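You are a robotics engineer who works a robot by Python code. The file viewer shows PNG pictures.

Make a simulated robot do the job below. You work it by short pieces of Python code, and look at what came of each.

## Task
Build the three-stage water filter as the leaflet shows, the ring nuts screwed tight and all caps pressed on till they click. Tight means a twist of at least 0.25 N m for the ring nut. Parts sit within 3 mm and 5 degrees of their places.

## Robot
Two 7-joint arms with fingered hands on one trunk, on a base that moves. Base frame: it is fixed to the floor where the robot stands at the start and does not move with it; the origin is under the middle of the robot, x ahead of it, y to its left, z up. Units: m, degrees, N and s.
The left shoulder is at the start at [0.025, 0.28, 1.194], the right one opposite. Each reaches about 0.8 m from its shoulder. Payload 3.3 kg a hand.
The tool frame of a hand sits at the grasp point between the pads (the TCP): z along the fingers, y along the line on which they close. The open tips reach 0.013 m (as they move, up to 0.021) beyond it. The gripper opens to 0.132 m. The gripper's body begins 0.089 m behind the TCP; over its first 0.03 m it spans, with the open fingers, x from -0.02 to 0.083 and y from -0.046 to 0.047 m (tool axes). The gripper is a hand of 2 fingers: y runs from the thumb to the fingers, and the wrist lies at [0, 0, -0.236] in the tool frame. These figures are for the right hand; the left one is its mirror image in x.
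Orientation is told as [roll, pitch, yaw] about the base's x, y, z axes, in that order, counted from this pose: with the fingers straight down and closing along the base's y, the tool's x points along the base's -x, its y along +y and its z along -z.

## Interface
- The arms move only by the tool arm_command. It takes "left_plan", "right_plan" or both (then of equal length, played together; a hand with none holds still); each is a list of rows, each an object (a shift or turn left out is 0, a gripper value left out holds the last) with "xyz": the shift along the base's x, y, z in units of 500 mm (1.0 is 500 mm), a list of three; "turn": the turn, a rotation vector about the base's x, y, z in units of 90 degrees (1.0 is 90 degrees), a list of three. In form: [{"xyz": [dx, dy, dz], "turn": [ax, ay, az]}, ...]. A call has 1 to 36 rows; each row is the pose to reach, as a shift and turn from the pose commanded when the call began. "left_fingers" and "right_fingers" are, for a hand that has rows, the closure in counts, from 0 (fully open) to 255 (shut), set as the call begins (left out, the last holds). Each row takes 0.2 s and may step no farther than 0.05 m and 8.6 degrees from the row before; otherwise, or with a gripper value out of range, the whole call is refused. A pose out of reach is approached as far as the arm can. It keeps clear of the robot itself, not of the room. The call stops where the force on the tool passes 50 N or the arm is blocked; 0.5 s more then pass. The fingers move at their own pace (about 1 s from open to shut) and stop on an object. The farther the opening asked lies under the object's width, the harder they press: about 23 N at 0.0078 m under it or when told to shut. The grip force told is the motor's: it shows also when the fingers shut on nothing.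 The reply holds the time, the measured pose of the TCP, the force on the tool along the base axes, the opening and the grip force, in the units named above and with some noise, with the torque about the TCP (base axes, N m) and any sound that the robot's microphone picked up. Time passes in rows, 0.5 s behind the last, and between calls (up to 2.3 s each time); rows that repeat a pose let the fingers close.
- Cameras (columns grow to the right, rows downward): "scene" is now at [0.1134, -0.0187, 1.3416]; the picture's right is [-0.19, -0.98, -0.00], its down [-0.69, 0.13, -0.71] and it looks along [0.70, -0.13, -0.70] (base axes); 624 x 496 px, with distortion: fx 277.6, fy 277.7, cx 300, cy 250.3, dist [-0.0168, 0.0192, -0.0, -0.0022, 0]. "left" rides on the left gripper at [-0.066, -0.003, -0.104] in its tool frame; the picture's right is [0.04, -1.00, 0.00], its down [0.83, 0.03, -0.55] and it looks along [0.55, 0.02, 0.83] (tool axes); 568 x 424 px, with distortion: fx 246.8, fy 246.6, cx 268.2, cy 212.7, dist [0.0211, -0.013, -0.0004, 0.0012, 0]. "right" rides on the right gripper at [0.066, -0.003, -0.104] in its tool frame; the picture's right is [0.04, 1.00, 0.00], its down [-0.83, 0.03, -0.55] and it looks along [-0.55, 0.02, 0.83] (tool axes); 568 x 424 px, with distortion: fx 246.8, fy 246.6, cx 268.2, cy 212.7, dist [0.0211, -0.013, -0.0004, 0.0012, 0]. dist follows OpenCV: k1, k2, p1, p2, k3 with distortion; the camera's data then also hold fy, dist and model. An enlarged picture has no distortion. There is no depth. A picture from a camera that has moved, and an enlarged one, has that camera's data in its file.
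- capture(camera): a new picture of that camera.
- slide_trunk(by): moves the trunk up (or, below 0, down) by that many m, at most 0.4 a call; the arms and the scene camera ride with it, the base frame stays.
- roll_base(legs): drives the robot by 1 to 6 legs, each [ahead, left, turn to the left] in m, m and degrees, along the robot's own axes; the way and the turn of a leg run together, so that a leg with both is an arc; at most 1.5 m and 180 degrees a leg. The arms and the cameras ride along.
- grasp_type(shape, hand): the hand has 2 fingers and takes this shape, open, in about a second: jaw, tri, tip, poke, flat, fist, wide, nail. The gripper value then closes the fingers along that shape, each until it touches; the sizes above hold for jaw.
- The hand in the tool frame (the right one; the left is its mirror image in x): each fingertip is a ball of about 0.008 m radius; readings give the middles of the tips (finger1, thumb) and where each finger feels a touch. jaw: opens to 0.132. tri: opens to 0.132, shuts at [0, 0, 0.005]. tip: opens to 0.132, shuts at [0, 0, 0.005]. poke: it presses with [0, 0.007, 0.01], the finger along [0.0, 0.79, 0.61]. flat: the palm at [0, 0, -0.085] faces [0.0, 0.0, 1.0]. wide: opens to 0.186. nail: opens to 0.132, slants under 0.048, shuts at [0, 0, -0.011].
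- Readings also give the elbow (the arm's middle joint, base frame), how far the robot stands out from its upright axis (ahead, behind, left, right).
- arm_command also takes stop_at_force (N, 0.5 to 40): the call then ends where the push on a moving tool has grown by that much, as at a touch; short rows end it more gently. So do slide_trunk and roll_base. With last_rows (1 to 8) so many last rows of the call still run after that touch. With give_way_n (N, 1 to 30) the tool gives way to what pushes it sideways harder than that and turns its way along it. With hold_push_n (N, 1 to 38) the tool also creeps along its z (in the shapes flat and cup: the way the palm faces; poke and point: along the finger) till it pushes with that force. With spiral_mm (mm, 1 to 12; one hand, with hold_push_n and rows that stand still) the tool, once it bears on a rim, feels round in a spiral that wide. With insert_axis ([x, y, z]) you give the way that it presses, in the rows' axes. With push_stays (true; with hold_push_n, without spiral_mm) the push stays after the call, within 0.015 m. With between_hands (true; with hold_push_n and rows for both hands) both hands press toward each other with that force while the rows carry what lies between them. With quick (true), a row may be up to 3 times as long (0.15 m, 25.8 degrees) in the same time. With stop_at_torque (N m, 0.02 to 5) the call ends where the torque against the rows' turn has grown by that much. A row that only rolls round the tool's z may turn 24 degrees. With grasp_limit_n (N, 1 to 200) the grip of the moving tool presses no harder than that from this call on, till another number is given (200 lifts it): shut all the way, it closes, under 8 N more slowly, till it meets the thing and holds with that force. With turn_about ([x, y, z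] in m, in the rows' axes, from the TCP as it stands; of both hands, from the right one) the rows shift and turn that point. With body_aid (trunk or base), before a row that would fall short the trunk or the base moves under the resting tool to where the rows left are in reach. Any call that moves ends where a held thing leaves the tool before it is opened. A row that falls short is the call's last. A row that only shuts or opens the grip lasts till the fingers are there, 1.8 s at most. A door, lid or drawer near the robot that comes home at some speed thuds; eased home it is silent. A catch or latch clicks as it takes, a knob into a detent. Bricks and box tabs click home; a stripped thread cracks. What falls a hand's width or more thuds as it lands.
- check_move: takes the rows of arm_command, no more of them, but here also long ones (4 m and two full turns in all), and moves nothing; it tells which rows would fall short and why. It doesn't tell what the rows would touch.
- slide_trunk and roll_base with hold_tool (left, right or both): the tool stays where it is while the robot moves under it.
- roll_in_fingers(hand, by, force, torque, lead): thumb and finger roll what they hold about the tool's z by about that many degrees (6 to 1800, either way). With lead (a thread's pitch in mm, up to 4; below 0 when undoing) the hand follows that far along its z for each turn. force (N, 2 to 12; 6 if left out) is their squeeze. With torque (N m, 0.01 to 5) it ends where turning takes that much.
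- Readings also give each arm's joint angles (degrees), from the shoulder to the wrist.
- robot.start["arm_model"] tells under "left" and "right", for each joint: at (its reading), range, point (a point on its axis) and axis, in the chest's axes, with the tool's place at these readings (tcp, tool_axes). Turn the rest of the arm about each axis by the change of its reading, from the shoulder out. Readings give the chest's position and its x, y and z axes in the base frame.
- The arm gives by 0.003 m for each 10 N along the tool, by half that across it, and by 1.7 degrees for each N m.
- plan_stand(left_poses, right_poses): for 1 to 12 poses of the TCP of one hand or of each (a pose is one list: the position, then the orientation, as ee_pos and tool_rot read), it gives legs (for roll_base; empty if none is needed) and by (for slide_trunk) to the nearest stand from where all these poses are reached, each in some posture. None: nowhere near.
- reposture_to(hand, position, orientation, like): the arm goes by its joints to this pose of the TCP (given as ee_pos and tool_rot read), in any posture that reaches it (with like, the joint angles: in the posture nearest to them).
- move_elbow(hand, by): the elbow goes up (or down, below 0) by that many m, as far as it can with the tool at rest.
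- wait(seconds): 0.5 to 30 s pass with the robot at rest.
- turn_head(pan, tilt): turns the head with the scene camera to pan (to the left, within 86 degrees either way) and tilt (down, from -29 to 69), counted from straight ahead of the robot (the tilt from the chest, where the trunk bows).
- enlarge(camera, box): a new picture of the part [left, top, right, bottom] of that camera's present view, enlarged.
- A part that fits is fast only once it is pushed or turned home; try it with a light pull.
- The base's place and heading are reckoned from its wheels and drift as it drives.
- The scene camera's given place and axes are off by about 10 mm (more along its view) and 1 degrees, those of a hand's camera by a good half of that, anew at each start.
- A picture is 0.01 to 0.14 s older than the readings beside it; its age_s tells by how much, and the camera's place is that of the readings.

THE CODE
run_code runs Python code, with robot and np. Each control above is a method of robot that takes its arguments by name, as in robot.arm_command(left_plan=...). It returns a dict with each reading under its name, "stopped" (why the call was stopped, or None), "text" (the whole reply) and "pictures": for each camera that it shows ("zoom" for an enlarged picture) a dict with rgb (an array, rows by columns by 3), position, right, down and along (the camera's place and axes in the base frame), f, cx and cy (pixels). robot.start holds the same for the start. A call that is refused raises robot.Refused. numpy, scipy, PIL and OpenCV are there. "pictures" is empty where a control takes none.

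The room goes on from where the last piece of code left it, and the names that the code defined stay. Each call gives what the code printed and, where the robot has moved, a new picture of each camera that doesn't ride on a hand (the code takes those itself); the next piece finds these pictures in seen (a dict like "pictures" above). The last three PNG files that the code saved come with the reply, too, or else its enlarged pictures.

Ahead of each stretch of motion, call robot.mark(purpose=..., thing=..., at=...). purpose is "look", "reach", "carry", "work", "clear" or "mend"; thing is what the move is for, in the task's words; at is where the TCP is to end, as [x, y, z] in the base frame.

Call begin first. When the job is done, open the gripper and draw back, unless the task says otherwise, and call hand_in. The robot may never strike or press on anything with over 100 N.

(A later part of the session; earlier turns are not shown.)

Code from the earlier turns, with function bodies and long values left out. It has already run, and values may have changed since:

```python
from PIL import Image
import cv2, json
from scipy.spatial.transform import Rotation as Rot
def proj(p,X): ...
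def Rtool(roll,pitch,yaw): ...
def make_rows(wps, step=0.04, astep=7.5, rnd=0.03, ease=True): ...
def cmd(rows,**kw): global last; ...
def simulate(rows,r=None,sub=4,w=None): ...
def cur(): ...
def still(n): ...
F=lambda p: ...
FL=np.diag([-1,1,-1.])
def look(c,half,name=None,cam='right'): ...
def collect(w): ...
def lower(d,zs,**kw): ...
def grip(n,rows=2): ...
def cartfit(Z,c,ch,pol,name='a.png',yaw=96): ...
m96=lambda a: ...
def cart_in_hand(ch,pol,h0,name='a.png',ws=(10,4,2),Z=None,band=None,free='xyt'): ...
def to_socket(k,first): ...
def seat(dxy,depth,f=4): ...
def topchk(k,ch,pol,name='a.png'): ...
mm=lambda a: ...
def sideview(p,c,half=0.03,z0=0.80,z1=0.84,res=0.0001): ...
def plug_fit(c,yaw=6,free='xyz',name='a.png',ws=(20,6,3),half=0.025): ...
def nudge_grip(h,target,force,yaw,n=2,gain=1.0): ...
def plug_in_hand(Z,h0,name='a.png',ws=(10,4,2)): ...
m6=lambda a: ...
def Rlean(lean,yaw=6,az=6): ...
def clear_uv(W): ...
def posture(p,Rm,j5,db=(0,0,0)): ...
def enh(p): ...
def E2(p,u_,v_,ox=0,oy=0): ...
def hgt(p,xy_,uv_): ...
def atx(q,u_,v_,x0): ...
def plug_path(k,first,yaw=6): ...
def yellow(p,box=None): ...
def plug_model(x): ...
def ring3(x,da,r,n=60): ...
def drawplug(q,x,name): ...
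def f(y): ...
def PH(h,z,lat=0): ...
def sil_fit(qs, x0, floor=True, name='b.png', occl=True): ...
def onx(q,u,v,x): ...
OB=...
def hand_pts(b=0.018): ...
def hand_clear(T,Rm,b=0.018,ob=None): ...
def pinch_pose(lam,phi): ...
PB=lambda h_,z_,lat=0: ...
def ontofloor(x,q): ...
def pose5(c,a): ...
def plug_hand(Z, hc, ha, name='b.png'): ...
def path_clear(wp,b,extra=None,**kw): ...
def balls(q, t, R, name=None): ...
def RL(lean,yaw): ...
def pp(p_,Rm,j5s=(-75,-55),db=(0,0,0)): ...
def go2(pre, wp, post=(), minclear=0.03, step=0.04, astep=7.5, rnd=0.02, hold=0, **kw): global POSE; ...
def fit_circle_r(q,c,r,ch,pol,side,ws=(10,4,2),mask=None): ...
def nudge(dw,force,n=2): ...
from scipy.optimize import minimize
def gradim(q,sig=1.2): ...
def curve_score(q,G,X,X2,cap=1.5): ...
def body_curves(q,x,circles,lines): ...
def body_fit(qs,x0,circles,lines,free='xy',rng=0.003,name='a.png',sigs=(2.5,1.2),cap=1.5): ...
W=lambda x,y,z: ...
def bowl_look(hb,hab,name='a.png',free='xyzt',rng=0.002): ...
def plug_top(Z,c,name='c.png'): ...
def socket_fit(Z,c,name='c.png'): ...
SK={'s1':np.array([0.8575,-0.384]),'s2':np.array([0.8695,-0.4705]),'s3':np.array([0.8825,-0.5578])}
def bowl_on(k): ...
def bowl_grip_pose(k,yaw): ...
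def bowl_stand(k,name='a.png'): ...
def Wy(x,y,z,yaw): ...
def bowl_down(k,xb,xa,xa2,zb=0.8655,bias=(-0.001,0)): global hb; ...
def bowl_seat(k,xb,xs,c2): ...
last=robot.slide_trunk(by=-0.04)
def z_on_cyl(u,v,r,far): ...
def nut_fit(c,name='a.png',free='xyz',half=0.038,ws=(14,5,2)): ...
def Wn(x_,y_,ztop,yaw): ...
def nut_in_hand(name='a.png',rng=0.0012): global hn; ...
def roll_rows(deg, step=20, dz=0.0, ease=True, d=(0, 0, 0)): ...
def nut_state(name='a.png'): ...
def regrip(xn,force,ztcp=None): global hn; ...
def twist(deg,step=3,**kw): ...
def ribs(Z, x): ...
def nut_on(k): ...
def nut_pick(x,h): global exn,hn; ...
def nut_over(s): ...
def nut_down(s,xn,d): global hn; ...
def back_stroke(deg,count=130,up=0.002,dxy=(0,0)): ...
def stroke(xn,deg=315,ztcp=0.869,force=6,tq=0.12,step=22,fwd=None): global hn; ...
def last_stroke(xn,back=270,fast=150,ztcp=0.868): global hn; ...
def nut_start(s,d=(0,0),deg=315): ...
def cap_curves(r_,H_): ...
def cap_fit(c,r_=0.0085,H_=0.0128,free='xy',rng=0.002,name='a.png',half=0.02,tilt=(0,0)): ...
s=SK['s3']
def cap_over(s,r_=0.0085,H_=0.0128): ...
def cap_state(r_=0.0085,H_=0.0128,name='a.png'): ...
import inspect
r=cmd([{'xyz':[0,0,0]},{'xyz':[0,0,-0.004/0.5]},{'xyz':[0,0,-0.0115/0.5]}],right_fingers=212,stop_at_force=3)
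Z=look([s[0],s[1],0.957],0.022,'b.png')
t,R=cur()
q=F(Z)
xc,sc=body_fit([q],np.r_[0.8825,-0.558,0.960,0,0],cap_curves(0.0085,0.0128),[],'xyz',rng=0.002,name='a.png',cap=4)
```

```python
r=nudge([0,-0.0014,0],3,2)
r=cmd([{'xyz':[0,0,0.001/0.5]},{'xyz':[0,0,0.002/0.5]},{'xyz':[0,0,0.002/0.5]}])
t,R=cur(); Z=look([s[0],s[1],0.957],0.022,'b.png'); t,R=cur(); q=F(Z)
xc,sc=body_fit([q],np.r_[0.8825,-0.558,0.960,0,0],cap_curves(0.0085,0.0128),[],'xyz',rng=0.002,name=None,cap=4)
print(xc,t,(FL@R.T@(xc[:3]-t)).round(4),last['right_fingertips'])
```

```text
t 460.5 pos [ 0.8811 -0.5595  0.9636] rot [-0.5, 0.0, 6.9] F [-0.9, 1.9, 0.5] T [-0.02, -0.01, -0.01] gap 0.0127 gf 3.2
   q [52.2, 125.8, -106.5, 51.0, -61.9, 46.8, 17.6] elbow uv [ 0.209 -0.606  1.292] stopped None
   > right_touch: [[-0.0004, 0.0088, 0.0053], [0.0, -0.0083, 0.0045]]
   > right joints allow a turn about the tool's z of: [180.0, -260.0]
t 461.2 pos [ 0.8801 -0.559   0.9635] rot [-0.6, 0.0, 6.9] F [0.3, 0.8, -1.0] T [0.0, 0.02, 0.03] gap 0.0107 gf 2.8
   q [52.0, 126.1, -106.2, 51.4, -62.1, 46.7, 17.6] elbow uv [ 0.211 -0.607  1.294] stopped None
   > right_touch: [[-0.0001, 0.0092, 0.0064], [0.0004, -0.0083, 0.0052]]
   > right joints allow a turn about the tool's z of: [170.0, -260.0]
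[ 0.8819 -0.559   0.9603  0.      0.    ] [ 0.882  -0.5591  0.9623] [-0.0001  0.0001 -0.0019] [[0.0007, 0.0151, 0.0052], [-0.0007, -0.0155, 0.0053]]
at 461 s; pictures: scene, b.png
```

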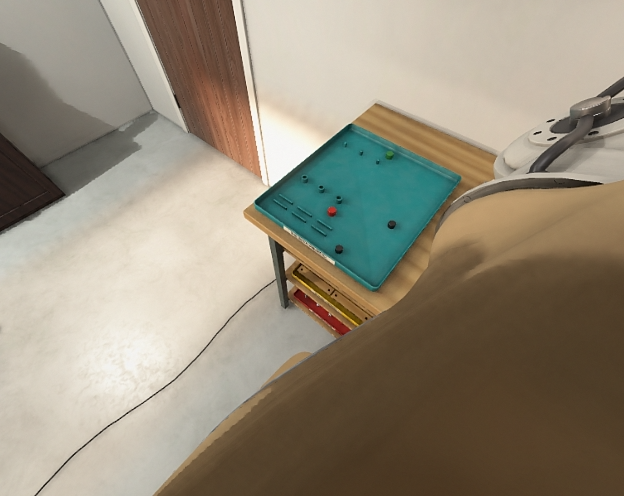

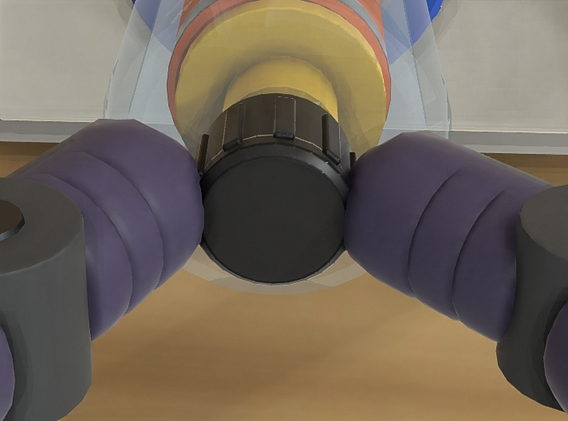

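```python
OB['s3k']=(0.882,-0.5585,0.009,0.961)
R7=Rtool(0,0,7); t,R=cur()
wp=[(np.array([t[0]-0.004,t[1],0.981]),R7),(np.array([0.835,-0.545,0.981]),R7),(np.array([0.775,-0.44,0.935]),R7),(np.array([0.69,-0.31,0.875]),R7),(np.array([0.635,-0.232,0.852]),R7),(np.array([0.613,-0.211,0.845]),R7)]
print(path_clear(wp,0.022,step=0.04,astep=7.5,rnd=0.02))
rows=make_rows(wp,0.04,7.5,0.02); o=simulate(rows)
for a in o: print(a[0].round(0),round(a[1],4),np.round(a[2],3))
print(robot.check_move(right_plan=rows)['text'][:300])
```

```text
{'s3': (0.0019, 0), 's3k': (0.0049, 0), 'cap2': (0.0136, 13)}
[  50.  130. -102.   57.  -64.   45.   18.] 0.0 [0.062 0.184 0.139]
[ 55. 139. -95.  74. -68.  34.  24.] 0.0 [0.057 0.154 0.143]
[ 58. 142. -91.  86. -68.  27.  32.] 0.0 [0.066 0.15  0.123]
[ 60. 142. -89.  95. -69.  22.  40.] 0.0 [0.077 0.153 0.105]
[ 63. 141. -88. 102. -69.  18.  48.] 0.0 [0.088 0.16  0.088]
[ 64. 139. -87. 109. -69.  14.  56.] 0.0 [0.098 0.169 0.073]
[ 66. 136. -87. 115. -69.  10.  64.] 0.0 [0.107 0.181 0.066]
[ 67. 132. -87. 120. -69.   6.  73.] 0.0 [0.11  0.195 0.069]
[ 67. 127. -87. 123. -69.   3.  81.] 0.0 [0.109 0.213 0.082]
[ 67. 121. -87. 126. -69.  -0.  89.] 0.0 [0.112 0.236 0.089]
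[ 67. 114. -85. 127. -70.  -3.  97.] 0.0 [0.118 0.263 0.086]
[ 67. 106. -84. 128. -72.  -5. 104.] 0.0 [0.128 0.295 0.08 ]
[ 67.  98. -83. 128. -74.  -8. 112.] 0.0 [0.142 0.33  0.079]
[ 67.  95. -83. 128. -75.  -9. 115.] 0.0 [0.148 0.345 0.081]
every row is in reach
right fingertips at the last pose, as now bent (base frame): [[0.611, -0.196, 0.841], [0.615, -0.225, 0.842]]
at 461 s; pictures: scene
```

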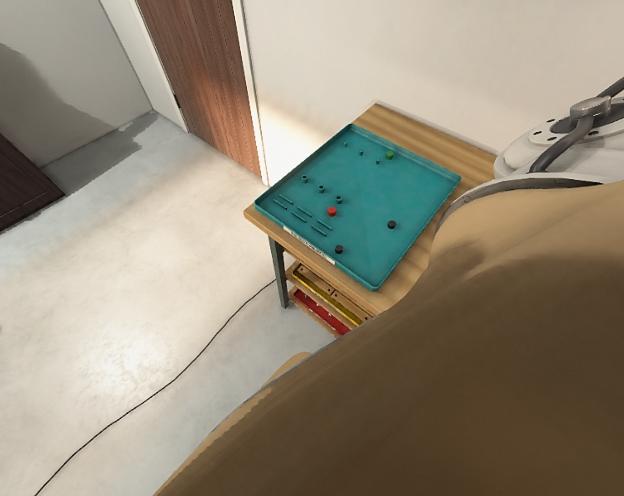

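```python
robot.mark(purpose='reach',thing='second black cap',at=[0.613,-0.211,0.845])
wp2=[(np.array([0.845,-0.545,0.982]),R7),(np.array([0.785,-0.44,0.935]),R7),(np.array([0.69,-0.31,0.875]),R7),(np.array([0.635,-0.232,0.852]),R7),(np.array([0.613,-0.211,0.845]),R7)]
r=go2([[0,0,0.0],[0,0,0.006],[-0.001,0,0.018]],wp2,right_fingers=200)
x,h,Z=cap_fit([0.614,-0.211,0.817],rng=0.006)
```

```text
rows 16 min clear [0.057 0.155 0.071] err 0.0 end q [ 67.  95. -83. 128. -76.  -9. 115.] every row is in reach
t 466.1 pos [ 0.6121 -0.2105  0.8477] rot [0.2, -0.1, 7.2] F [0.8, 0.2, 0.5] T [-0.04, 0.02, -0.02] gap 0.0267 gf 0.1
   q [65.5, 96.2, -80.1, 128.6, -75.6, -8.0, 114.7] elbow uv [ 0.261 -0.492  1.207] stopped None
   > right joints allow a turn about the tool's z of: [50.0, -280.0]
cap top [ 0.6163 -0.2108  0.817 ] [0. 0.] 168 in tool [ 0.0044  0.0004 -0.0308] TCP [ 0.612  -0.2119  0.8478]
at 466 s; pictures: scene, a.png
```

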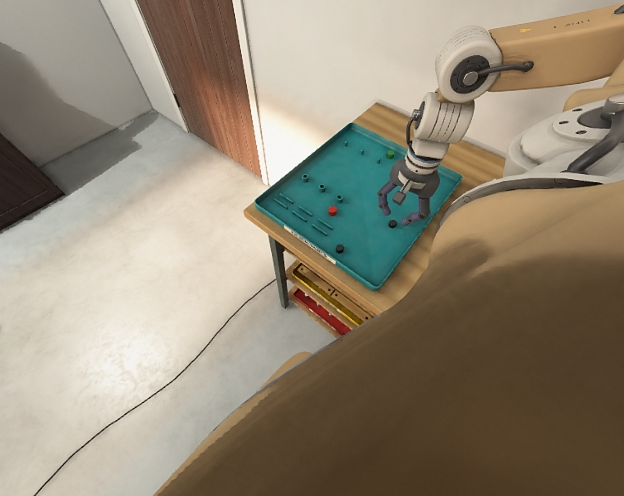

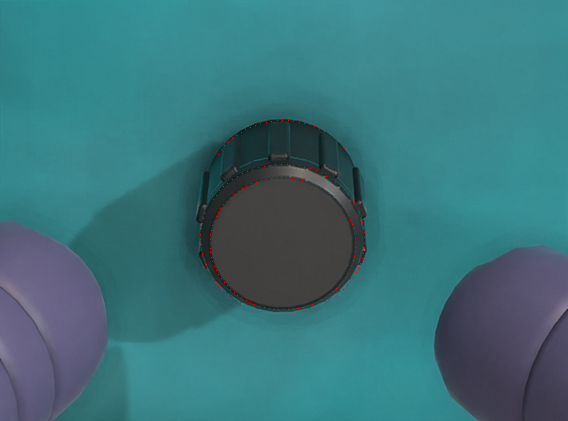

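```python
x,h,Z=cap_fit([0.6163,-0.2104,0.8185],free='xyz',rng=0.001)
t,R=cur()
print(last['right_fingertips'])
bl=balls(F(Z),t,R,'b.png'); print(bl)
for sg,ft in zip((1,-1),last['right_fingertips']):
    print(proj(F(Z),t+R@np.array([0,ft[1],ft[2]])))
```

```text
cap top [ 0.616  -0.2108  0.8175] [0. 0.] 167 in tool [ 0.0041  0.0004 -0.0303] TCP [ 0.612  -0.2119  0.8478]
[[0.0001, 0.0222, 0.0048], [-0.0001, -0.0226, 0.0053]]
[(array([522.462 , 318.9557]), np.float64(90.48621344157745)), (array([ 15.1966, 300.56  ]), np.float64(90.1675052121079))]
[[526.7046 317.261 ]]
[[ 11.8169 295.1464]]
at 466 s; pictures: a.png, b.png
```

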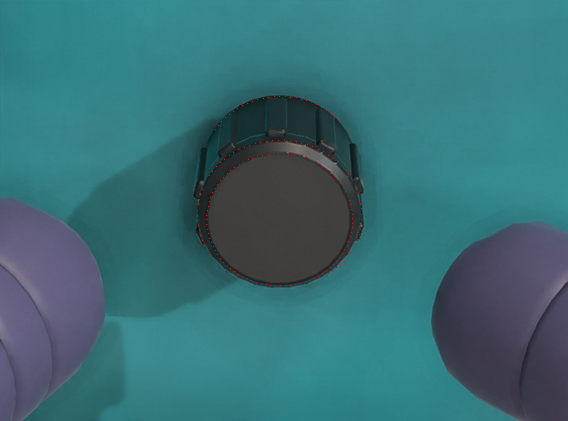

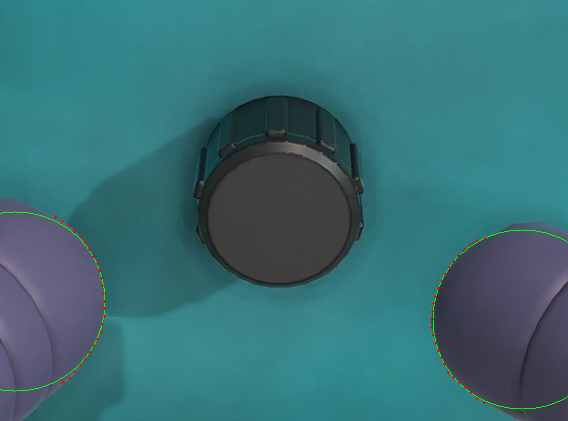

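```python
robot.mark(purpose='reach',thing='second black cap',at=[0.6155,-0.211,0.8195])
d=R@FL@np.array([h[0]-0.0005,h[1],0]); print(d)
r=lower(d,[0.014,0.024,0.028])
x,h,Z=cap_fit([0.616,-0.2108,0.8175],free='xyz',rng=0.002)
t,R=cur(); print(last['right_fingertips'])
bl=balls(F(Z),t,R,'b.png'); print(bl)
for sg,ft in zip((1,-1),last['right_fingertips']):
    print(proj(F(Z),t+R@np.array([0,ft[1],ft[2]])))
print('cap axis at ball height',proj(F(Z),np.r_[x[:2],t[2]-0.005]))
```

```text
[0.0036 0.0009 0.    ]
t 467.0 pos [ 0.6159 -0.2096  0.8199] rot [0.2, -0.1, 7.2] F [-0.7, -0.6, 0.2] T [-0.01, 0.01, -0.01] gap 0.0267 gf 0.0
   q [61.8, 94.2, -84.0, 124.0, -68.9, -11.5, 110.9] elbow uv [ 0.267 -0.484  1.202] stopped None
   > right joints allow a turn about the tool's z of: [60.0, -280.0]
cap top [ 0.6167 -0.2102  0.8175] [0. 0.] 167 in tool [-0.0001 -0.0011 -0.0011] TCP [ 0.6166 -0.2091  0.8186]
[[0.0001, 0.0222, 0.0048], [-0.0001, -0.0226, 0.0053]]
[(array([527.5188, 231.1495]), np.float64(82.2607554258686)), (array([ 66.8787, 214.6514]), np.float64(81.97101869449867))]
[[531.7601 229.6093]]
[[ 63.6772 209.505 ]]
cap axis at ball height [[288.8695 218.4795]]
at 467 s; pictures: scene, a.png, b.png
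```

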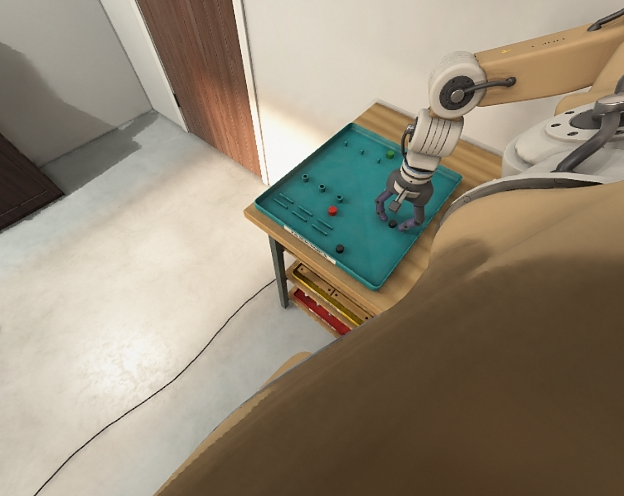

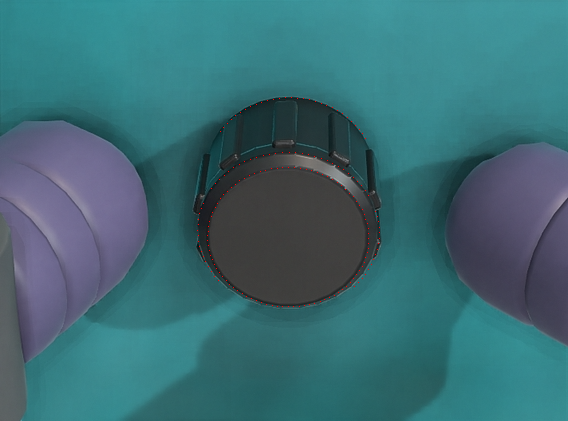

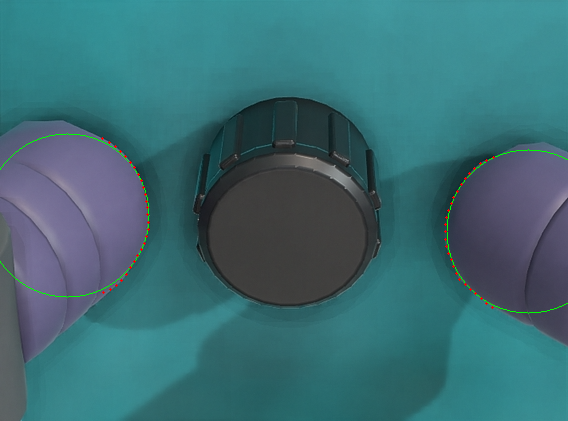

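```python
r=nudge(R@FL@np.array([-0.0004,-0.0008,0.0004]),3,3)
OB.pop('cap2',None)
robot.mark(purpose='carry',thing='second black cap onto the second bowl',at=[0.8695,-0.4705,0.962])
r=cmd([{'xyz':[0,0,0.005/0.5]},{'xyz':[0,0,0.015/0.5]},{'xyz':[0,0,0.028/0.5]}])
hn=FL@np.array([0.0005,0,-0.0015])
t,R=cur(); Z=look(t+[0,0,-0.010],0.022,'b.png'); t,R=cur(); q=F(Z)
xc,sc=body_fit([q],np.r_[t+R@hn,0,0],[(-0.0128,0.0085,2,62),(0,0.0075,2,60),(0,0.0075,125,178),(-0.001,0.0085,2,55)],[],'xyt',rng=0.002,name='a.png',cap=4)
print(xc[:3],np.degrees(xc[3:]),(FL@R.T@(xc[:3]-t)).round(4),last['right_fingertips'])
```

```text
t 468.3 pos [ 0.6155 -0.2101  0.8203] rot [0.2, -0.1, 7.2] F [-0.4, 0.3, -0.1] T [0.03, 0.0, -0.01] gap 0.01 gf 2.5
   q [61.8, 94.4, -84.0, 124.3, -68.9, -11.5, 111.1] elbow uv [ 0.263 -0.485  1.202] stopped None
   > right_mean force: [-0.22, -0.19, 0.08]
   > right_touch: [[-0.0014, 0.0097, 0.0052], [-0.0005, -0.0064, 0.0049]]
   > right joints allow a turn about the tool's z of: [60.0, -280.0]
t 469.3 pos [ 0.6166 -0.2099  0.8474] rot [0.3, -0.1, 7.2] F [-0.3, 0.4, -0.9] T [0.0, 0.01, 0.03] gap 0.0099 gf 2.7
   q [64.5, 96.3, -79.5, 127.4, -75.0, -7.9, 113.5] elbow uv [ 0.259 -0.491  1.211] stopped None
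   > right_touch: [[-0.0018, 0.0103, 0.005], [-0.0004, -0.0068, 0.0054]]
   > right joints allow a turn about the tool's z of: [60.0, -280.0]
[ 0.6167 -0.2074  0.845 ] [-0.9526  0.0993] [ 0.0006  0.0014 -0.0015] [[0.0002, 0.0161, 0.0057], [0.0, -0.0141, 0.0051]]
at 469 s; pictures: scene, b.png, a.png
```

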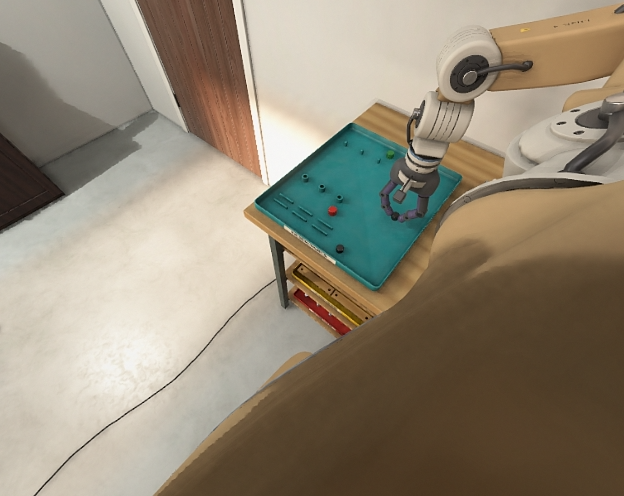

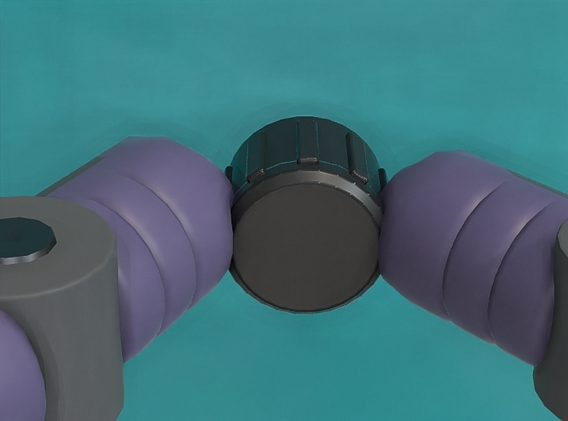

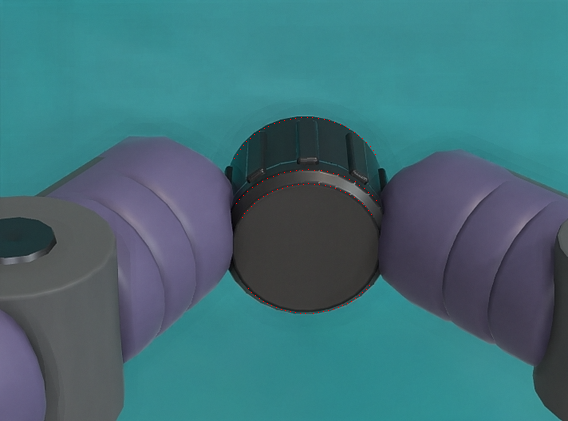

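```python
hn=R.T@(xc[:3]-t); print(hn)
s=SK['s2']
wp=[Wn(0.638,-0.235,0.852,7),Wn(0.70,-0.31,0.878,7),Wn(0.775,-0.41,0.93,7),Wn(s[0]-0.052,s[1]+0.012,0.964,7),Wn(s[0]-0.028,s[1]+0.002,0.978,7),Wn(s[0],s[1],0.976,7)]
ex=[np.r_[np.array([0,0,-0.0128])+R@hn,0.0085]]
print(path_clear(wp,0.015,extra=[np.r_[hn+np.array([0,0,0.0128]),0.0085]],step=0.04,astep=7.5,rnd=0.02))
r=go2([],wp,hold=0)
xc,bot,xn_,xa=cap_over(s)
```

```text
[-0.0006  0.0014  0.0015]
{'part-s2': (0.0113, 10), 's2': (0.0116, 10), 'part-s2k': (0.0062, 11), 's2k': (0.0077, 11)}
rows 12 min clear [0.053 0.162 0.08 ] err 0.0 end q [ 47. 129. -87.  67. -68.  37.  30.] every row is in reach
t 472.1 pos [ 0.8706 -0.4733  0.9793] rot [-0.1, 0.4, 7.4] F [-0.5, 0.2, -0.7] T [0.04, -0.02, 0.0] gap 0.0099 gf 3.1
   q [45.6, 128.6, -87.8, 67.0, -66.6, 38.4, 30.3] elbow uv [ 0.203 -0.599  1.318] stopped None
   > right_touch: [[-0.0008, 0.0106, 0.0058], [-0.0003, -0.0074, 0.0048]]
   > right joints allow a turn about the tool's z of: [150.0, -290.0]
cap top [ 0.8714 -0.4708  0.978 ] tilt [-3.1 -0.1] bottom [ 0.8714 -0.4715  0.9652] in tool [ 0.0008  0.0014 -0.0015] | nipple [ 0.8702 -0.4705] plug [ 0.8701 -0.47    0.9323] 0.2 | d [-0.0013  0.001 ]
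at 472 s; pictures: scene, a.png, b.png
```

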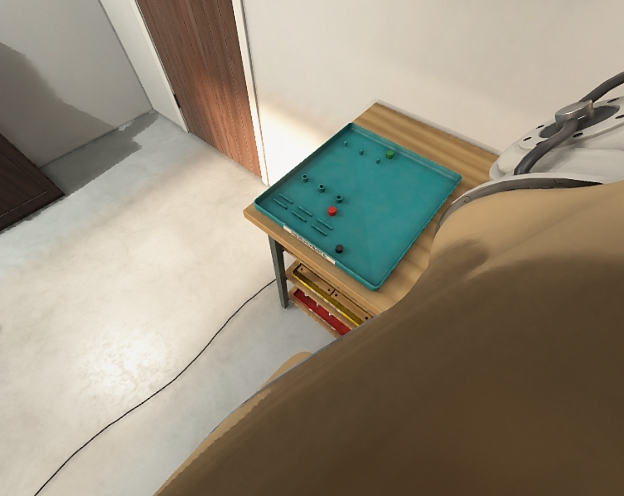

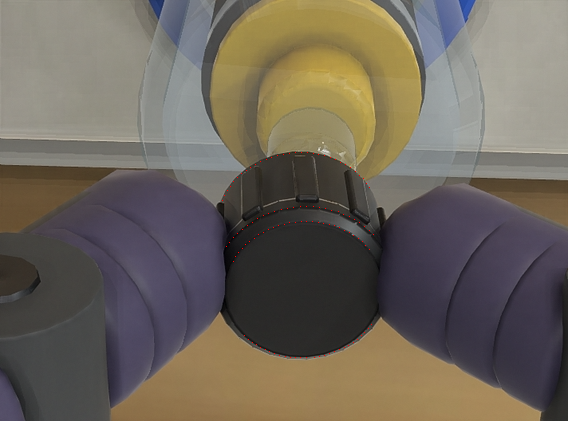

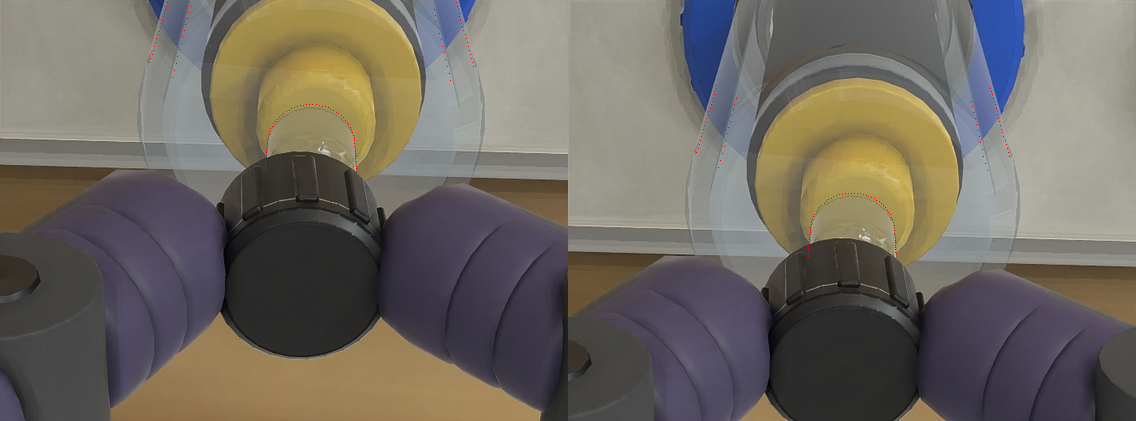

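```python
r=lower([-0.0012,0.0008],[0.003,0.007,0.010,0.012,0.0135],stop_at_force=2)
xc,Z=cap_state()
```

```text
t 473.4 pos [ 0.8679 -0.4738  0.9657] rot [-0.1, 0.3, 7.2] F [0.2, 0.8, -0.5] T [0.02, -0.02, -0.01] gap 0.0099 gf 3.4
   q [48.3, 128.5, -89.3, 68.9, -65.6, 35.8, 31.7] elbow uv [ 0.202 -0.604  1.31 ] stopped None
   > right_touch: [[-0.0018, 0.0105, 0.0056], [0.0, -0.0071, 0.0047]]
   > right joints allow a turn about the tool's z of: [150.0, -290.0]
TCP [ 0.8672 -0.4731  0.9647] cap top [ 0.868  -0.4715  0.9632] tilt [-3.2  1.4] in tool [ 0.001   0.0015 -0.0015] [[0.0002, 0.0161, 0.0057], [0.0, -0.0141, 0.0051]]
at 473 s; pictures: scene, b.png, a.png
```

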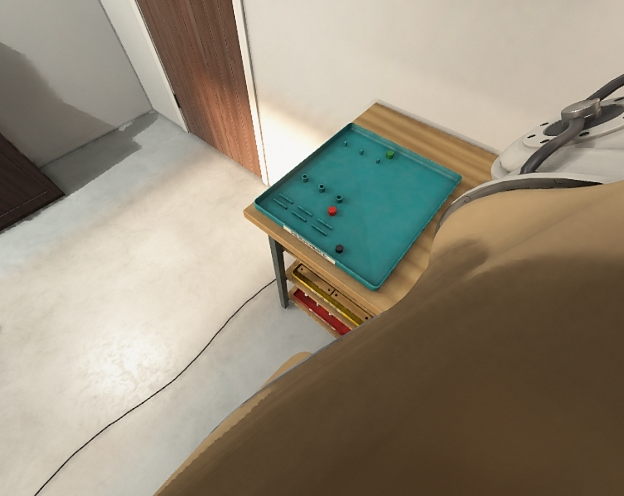

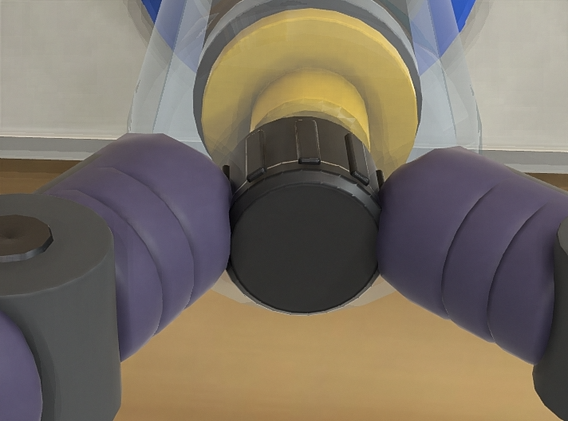

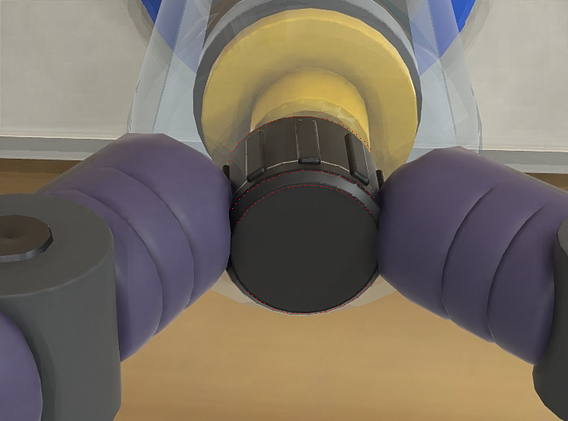

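```python
robot.mark(purpose='work',thing='press the second black cap on till it clicks',at=[0.8685,-0.472,0.962])
r=cmd(still(1),right_fingers=255,grasp_limit_n=24)
r=cmd(still(9),hold_push_n=20)
print(r['right_fingertips'])
t,R=cur(); Z=look([s[0],s[1],0.957],0.022,'b.png'); t,R=cur(); q=F(Z)
xc,sc=body_fit([q],np.r_[s[0],s[1],0.961,0,0],cap_curves(0.0085,0.0128),[],'xyz',rng=0.002,name='a.png',cap=4)
print(xc,t,(FL@R.T@(xc[:3]-t)).round(4))
```

```text
t 473.9 pos [ 0.8678 -0.4735  0.9658] rot [0.0, 0.3, 7.2] F [-0.5, 0.7, 0.8] T [-0.02, -0.01, 0.02] gap 0.0094 gf 22.7
   q [48.3, 128.5, -89.3, 68.9, -65.6, 35.8, 31.7] elbow uv [ 0.202 -0.604  1.31 ] stopped None
   > right_mean force: [-0.22, -0.22, 0.16]
   > right_touch: [[0.0001, 0.0088, 0.0041], [0.0005, -0.0068, 0.0042]]
   > right joints allow a turn about the tool's z of: [150.0, -290.0]
t 476.1 pos [ 0.8649 -0.4749  0.9595] rot [-0.3, 0.0, 7.1] F [-5.9, -0.8, 34.1] T [-0.27, 0.07, 0.17] gap 0.0117 gf 22.9
   q [49.6, 127.9, -90.8, 68.9, -64.9, 34.9, 32.0] elbow uv [ 0.207 -0.603  1.308] stopped None
   > right_mean force: [-2.62, -0.53, 15.95]
   > right_touch: [[-0.0007, 0.0087, 0.0035], [-0.0002, -0.0062, 0.0027]]
   > right joints allow a turn about the tool's z of: [150.0, -290.0]
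[[-0.0007, 0.0105, 0.0026], [0.0, -0.0077, 0.0015]]
[ 0.8691 -0.4717  0.9603  0.      0.    ] [ 0.8651 -0.4742  0.959 ] [0.0043 0.002  0.0013]
at 477 s; pictures: scene, b.png, a.png
```

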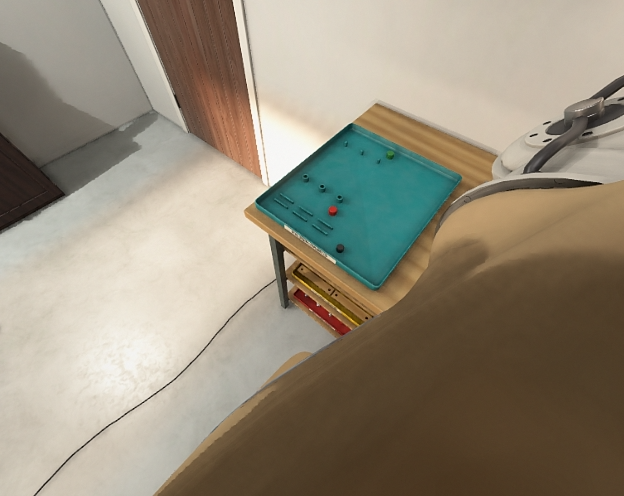

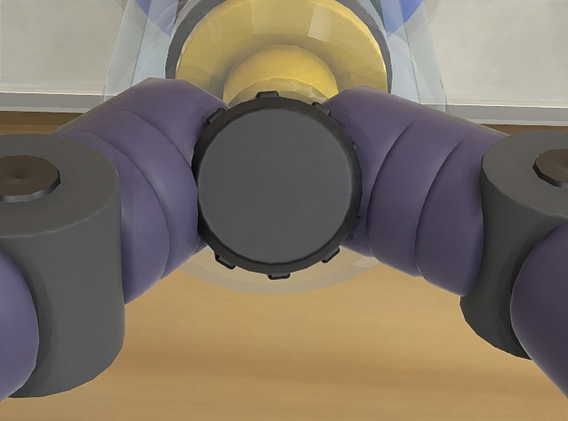

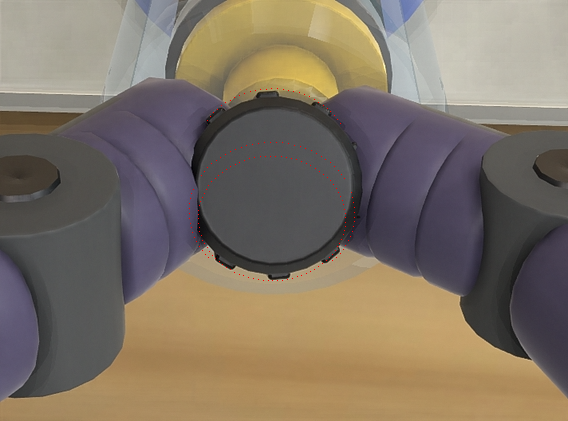

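```python
t,R=cur(); Z=look([0.866,-0.473,0.957],0.022,'b.png'); t,R=cur(); q=F(Z)
circ=[(-0.001,0.0085,0,180),(0,0.0075,0,180)]
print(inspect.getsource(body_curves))
best=[]
for ty in (-20,-32,-42):
    xc,sc=body_fit([q],np.r_[0.865,-0.4725,0.961,0,np.radians(ty)],circ,[],'xyz',rng=0.003,name='a.png' if ty==-32 else None,cap=4)
    print(ty,xc[:3],round(sc),(FL@R.T@(xc[:3]-t)).round(4))
print(t,q['position'])
Zw=look([0.866,-0.473,0.94],0.05,'c.png')
```

```text
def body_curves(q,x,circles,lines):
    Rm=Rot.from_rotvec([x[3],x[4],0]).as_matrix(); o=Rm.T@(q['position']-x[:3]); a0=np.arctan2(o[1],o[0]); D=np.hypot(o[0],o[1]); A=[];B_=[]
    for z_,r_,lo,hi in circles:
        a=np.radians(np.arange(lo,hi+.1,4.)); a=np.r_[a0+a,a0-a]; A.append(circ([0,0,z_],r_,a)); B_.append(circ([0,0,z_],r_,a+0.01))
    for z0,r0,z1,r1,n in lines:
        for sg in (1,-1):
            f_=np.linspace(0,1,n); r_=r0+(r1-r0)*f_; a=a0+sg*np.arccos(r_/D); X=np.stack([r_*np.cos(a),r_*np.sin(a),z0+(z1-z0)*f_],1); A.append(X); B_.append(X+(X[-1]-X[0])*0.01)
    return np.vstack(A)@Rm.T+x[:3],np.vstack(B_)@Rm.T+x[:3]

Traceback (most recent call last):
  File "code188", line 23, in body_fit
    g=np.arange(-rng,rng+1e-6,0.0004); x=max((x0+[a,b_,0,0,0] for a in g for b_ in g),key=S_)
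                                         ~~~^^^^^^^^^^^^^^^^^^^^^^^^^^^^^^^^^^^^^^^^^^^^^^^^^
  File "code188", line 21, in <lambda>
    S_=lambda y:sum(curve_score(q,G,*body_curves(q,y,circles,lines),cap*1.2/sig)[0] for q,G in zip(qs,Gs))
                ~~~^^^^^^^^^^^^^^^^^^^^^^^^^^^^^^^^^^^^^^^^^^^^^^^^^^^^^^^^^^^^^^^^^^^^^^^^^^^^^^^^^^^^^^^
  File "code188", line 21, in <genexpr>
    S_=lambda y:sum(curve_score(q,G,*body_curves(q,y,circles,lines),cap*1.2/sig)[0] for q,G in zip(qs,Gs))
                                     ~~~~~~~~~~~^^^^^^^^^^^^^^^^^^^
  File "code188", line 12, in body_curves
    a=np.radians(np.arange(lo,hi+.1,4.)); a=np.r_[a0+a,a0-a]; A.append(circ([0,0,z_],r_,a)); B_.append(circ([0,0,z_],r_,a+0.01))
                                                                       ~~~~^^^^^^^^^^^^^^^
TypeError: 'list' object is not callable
at 479 s; pictures: b.png
```

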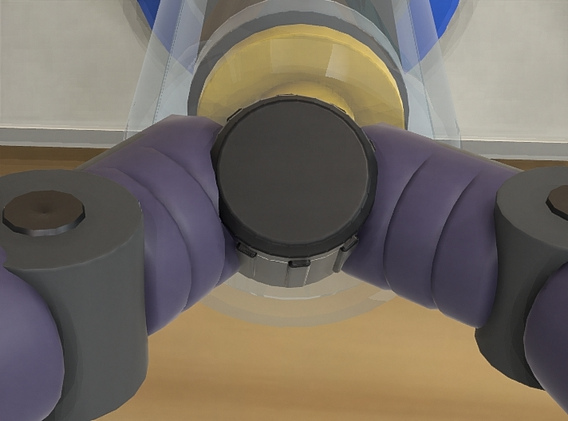

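```python
def circ(c,r,a):
    a=np.asarray(a); return np.array(c,float)+r*np.stack([np.cos(a),np.sin(a),0*a],1)
robot.mark(purpose='mend',thing='second black cap tipped in the pinch: take the push off',at=[0.866,-0.474,0.962])
r=cmd([{'xyz':[0,0,0.007/0.5]},{'xyz':[0,0,0.012/0.5]}],right_fingers=255,grasp_limit_n=4)
print(r['right_fingertips'])
t,R=cur(); Z=look([0.866,-0.473,0.957],0.022,'b.png'); t,R=cur(); print(t)
Zw=look([0.866,-0.473,0.94],0.05,'c.png')
```

```text
t 480.6 pos [ 0.8673 -0.474   0.964 ] rot [0.0, 0.3, 7.3] F [-0.4, -0.8, 3.3] T [0.01, 0.0, -0.01] gap 0.0082 gf 4.8
   q [48.5, 128.3, -89.7, 68.7, -65.4, 35.8, 31.6] elbow uv [ 0.204 -0.602  1.313] stopped None
   > right joints allow a turn about the tool's z of: [150.0, -290.0]
[[-0.0001, 0.0121, 0.0054], [0.0005, -0.0102, 0.0042]]
[ 0.8674 -0.4717  0.964 ]
at 482 s; pictures: scene, b.png, c.png
```

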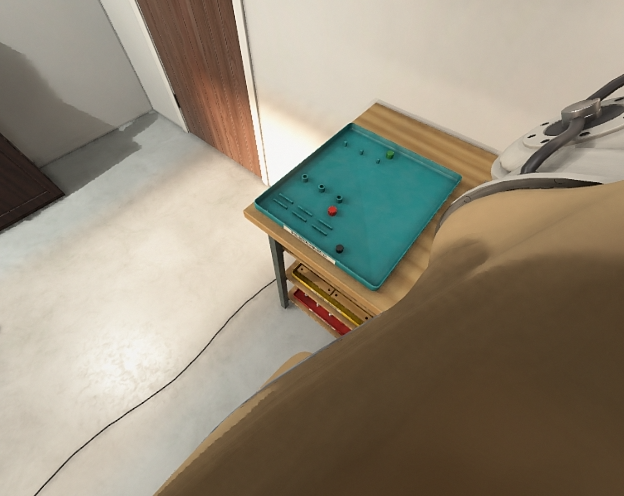

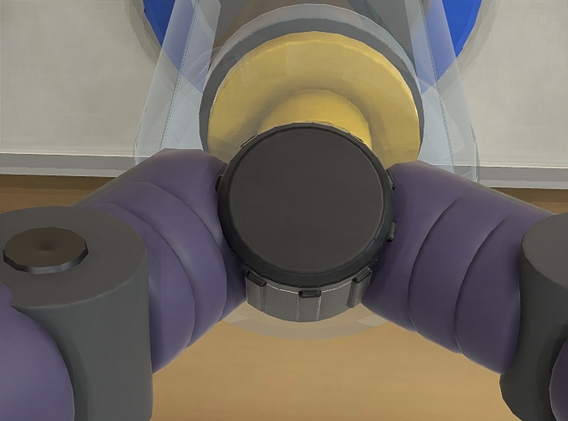

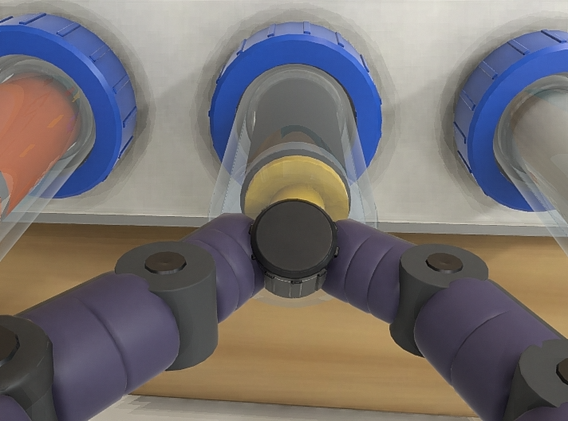

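```python
t,R=cur(); Z=look([0.866,-0.473,0.960],0.020,'b.png'); t,R=cur(); q=F(Z)
CC=[(-0.001,0.0085,0,180),(0,0.0075,0,180),(-0.0128,0.0085,0,40)]
for ty in (-45,-55,-65):
  for z0 in (0.961,0.966):
    # start on the ray through the seen centre
    u=np.array([Z['rgb'].shape[1]*0.5,Z['rgb'].shape[0]*0.5])
    x0=np.r_[0.866-(z0-0.960)*0.62,-0.4705,z0,0,np.radians(ty)]
    xc,sc=body_fit([q],x0,CC,[],'xyzt',rng=0.003,name='a.png' if (ty==-55 and z0==0.966) else None,cap=4)
    print(ty,z0,xc[:3],np.degrees(xc[3:]).round(1),round(sc),(FL@R.T@(xc[:3]-t)).round(4))
print(t,q['position'])
im=np.ascontiguousarray(q['rgb'].copy())
for u in proj(q,np.vstack([circ([0.8697,-0.4705,0.956],0.005,np.linspace(0,6.28,40)),circ([0.8697,-0.4705,0.947],0.005,np.linspace(0,6.28,40))])): cv2.circle(im,(int(u[0]),int(u[1])),1,(0,255,0),-1)
for ft in last['right_fingertips']:
    B=t+R@np.array(ft); u=proj(q,B)[0]; cv2.circle(im,(int(u[0]),int(u[1])),int(q['f']*0.008/np.linalg.norm(B-q['position'])),(255,255,0),1); print(B)
Image.fromarray(im).save('c.png')
```

```text
-45 0.961 [ 0.8663 -0.4705  0.9609] [  0.3 -44.5] 95 [-0.0012  0.0011 -0.0034]
-45 0.966 [ 0.8584 -0.4711  0.9645] [  0.3 -44.7] 144 [-0.0092  0.0016  0.0002]
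-55 0.961 [ 0.862  -0.473   0.9614] [  0.3 -54.9] 98 [-0.0058 -0.0007 -0.0029]
-55 0.966 [ 0.8566 -0.4717  0.9658] [  0.9 -54. ] 151 [-0.011   0.0012  0.0014]
-65 0.961 [ 0.8614 -0.4727  0.9625] [ -0.1 -65.2] 96 [-0.0064 -0.0004 -0.0019]
-65 0.966 [ 0.8578 -0.4723  0.9678] [ -0.4 -66.1] 116 [-0.0099  0.0005  0.0034]
[ 0.8677 -0.4715  0.9643] [ 0.8059 -0.4792  1.0709]
[ 0.8662 -0.4595  0.9589]
[ 0.8685 -0.4817  0.9601]
at 485 s; pictures: b.png, a.png, c.png
```

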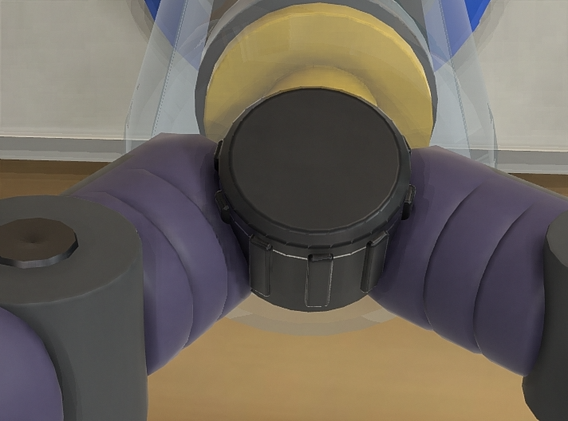

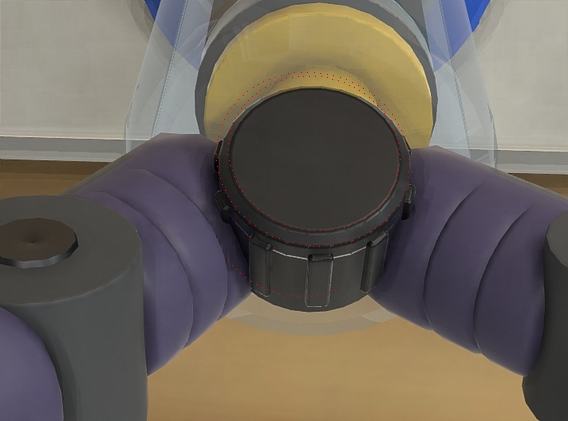

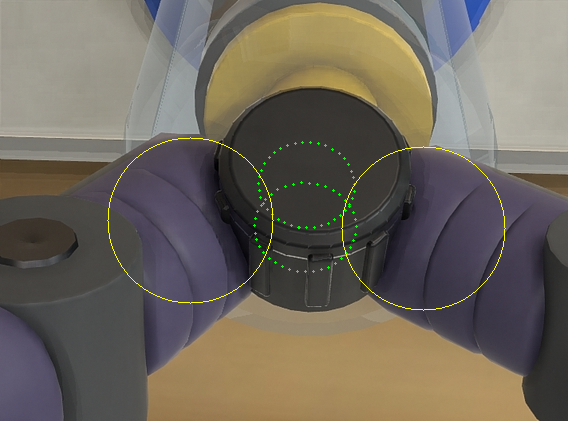

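```python
def tilt_fit(name='a.png',half=0.021,ths=range(0,121,10),avals=(0.004,0.008,0.0105,0.013),Z=None):
    t,R=cur()
    if Z is None: Z=look(t+[-0.003,0,-0.004],half)
    t,R=cur(); q=F(Z); Rh=R@FL; Pm=t+R@np.mean(last['right_fingertips'],0)*[0,1,1] if False else t+R@(np.mean(last['right_fingertips'],0)*np.array([0,1,1]))
    CC=[(-0.001,0.0085,0,180),(0,0.0074,0,180),(-0.0128,0.0085,0,40)]
    def X(p):
        Rm=Rh@Rot.from_euler('yx',[-p[3],p[4]],degrees=True).as_matrix(); a=Rm[:,2]; rv=np.cross([0,0,1],a); rv=rv/max(np.linalg.norm(rv),1e-9)*np.arccos(np.clip(a[2],-1,1))
        return np.r_[Pm+Rh@(np.array(p[:3])/1000),rv[:2]]
    Gs={sg:gradim(q,sg) for sg in (3.0,1.2)}
    S=lambda p,sg:curve_score(q,Gs[sg],*body_curves(q,X(p),CC,[]),4*1.2/sg)[0]
    st=[[-a*1000*np.sin(np.radians(th))+dx,0,a*1000*np.cos(np.radians(th))+dz,th,0] for th in ths for a in avals for dx in (-1,0,1) for dz in (-1,0,1)]
    st.sort(key=lambda p:-S(p,3.0)); res=[]
    for p in st[:10]:
        p=np.array(p,float)
        for sg in (3.0,1.2):
            r_=minimize(lambda y:-S(y,sg),p,method='Nelder-Mead',options={'initial_simplex':np.vstack([p,p+np.diag([.6,.6,.6,4,3])]),'xatol':0.03,'fatol':0.05,'maxfev':400}); p=r_.x
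        res.append((-r_.fun,p))
    res.sort(key=lambda a:-a[0]); sc,p=res[0]; x=X(p); th=np.radians(p[3])
    im=np.ascontiguousarray(q['rgb'].copy())
    for u in proj(q,body_curves(q,x,CC,[])[0]): cv2.circle(im,(int(round(u[0])),int(round(u[1]))),0,(255,0,0),-1)
    Image.fromarray(im).save(name)
    axial=-p[0]*np.sin(th)+p[2]*np.cos(th); rad=p[0]*np.cos(th)+p[2]*np.sin(th)
    Lp=x[:3]+Rh@(0.0128*np.array([np.sin(th),0,-np.cos(th)])+0.0085*np.array([-np.cos(th),0,-np.sin(th)]))
    print('tilt %.1f side %.1f score %d | top rel balls'%(p[3],p[4],sc),p[:3].round(1),'axial %.1f radial %.1f'%(axial,rad),'| balls',Pm.round(4),'low rim',Lp.round(4)); return p,x,Z
robot.mark(purpose='mend',thing='tip the second black cap back upright against the nipple',at=[0.872,-0.472,0.964])
p,x,Z=tilt_fit('a.png')
r=cmd([{'xyz':[0.0015/0.5,0,0]}],grasp_limit_n=2)
print(r['right_fingertips'])
p,x,Z=tilt_fit('b.png')
```

```text
tilt 62.9 side -2.4 score 193 | top rel balls [-10.5   0.4   4.8] axial 11.5 radial -0.5 | balls [ 0.8676 -0.4706  0.9595] low rim [ 0.8645 -0.4706  0.9509]
t 488.3 pos [ 0.8685 -0.4738  0.9651] rot [0.0, 0.3, 7.3] F [-0.3, 0.3, 1.6] T [-0.02, -0.03, 0.01] gap 0.0075 gf 2.7
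   q [48.2, 128.1, -89.6, 68.3, -65.4, 36.2, 31.4] elbow uv [ 0.208 -0.601  1.31 ] stopped None
   > right joints allow a turn about the tool's z of: [150.0, -290.0]
   > heard: thud
[[0.0004, 0.0094, 0.0025], [0.0001, -0.008, 0.0036]]
tilt 115.9 side 6.2 score 128 | top rel balls [-10.   -2.8   0.6] axial 8.7 radial 4.9 | balls [ 0.8671 -0.4719  0.963 ] low rim [ 0.8726 -0.474   0.9615]
at 489 s; pictures: scene, a.png, b.png
```

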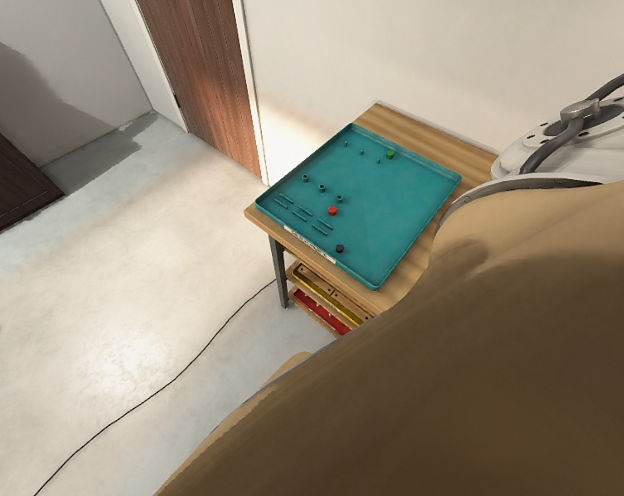

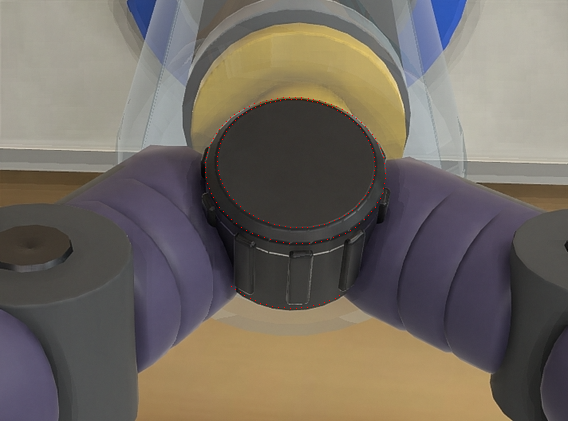

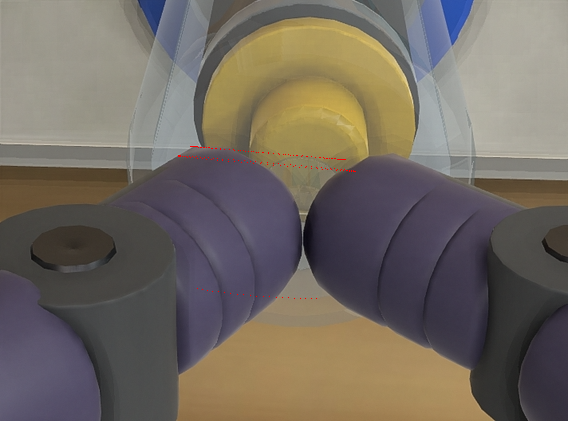

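```python
pr=robot.capture(camera='right')['pictures']['right']; Image.fromarray(cv2.resize(pr['rgb'],None,fx=2,fy=2,interpolation=cv2.INTER_CUBIC)).save('a.png')
pl=robot.capture(camera='left')['pictures']['left']; Image.fromarray(cv2.resize(pl['rgb'],None,fx=2,fy=2,interpolation=cv2.INTER_CUBIC)).save('b.png')
ps=robot.capture(camera='scene')['pictures']['scene']; Image.fromarray(cv2.resize(ps['rgb'],None,fx=2,fy=2,interpolation=cv2.INTER_CUBIC)).save('c.png')
```

```text
at 494 s; pictures: a.png, b.png, c.png
```

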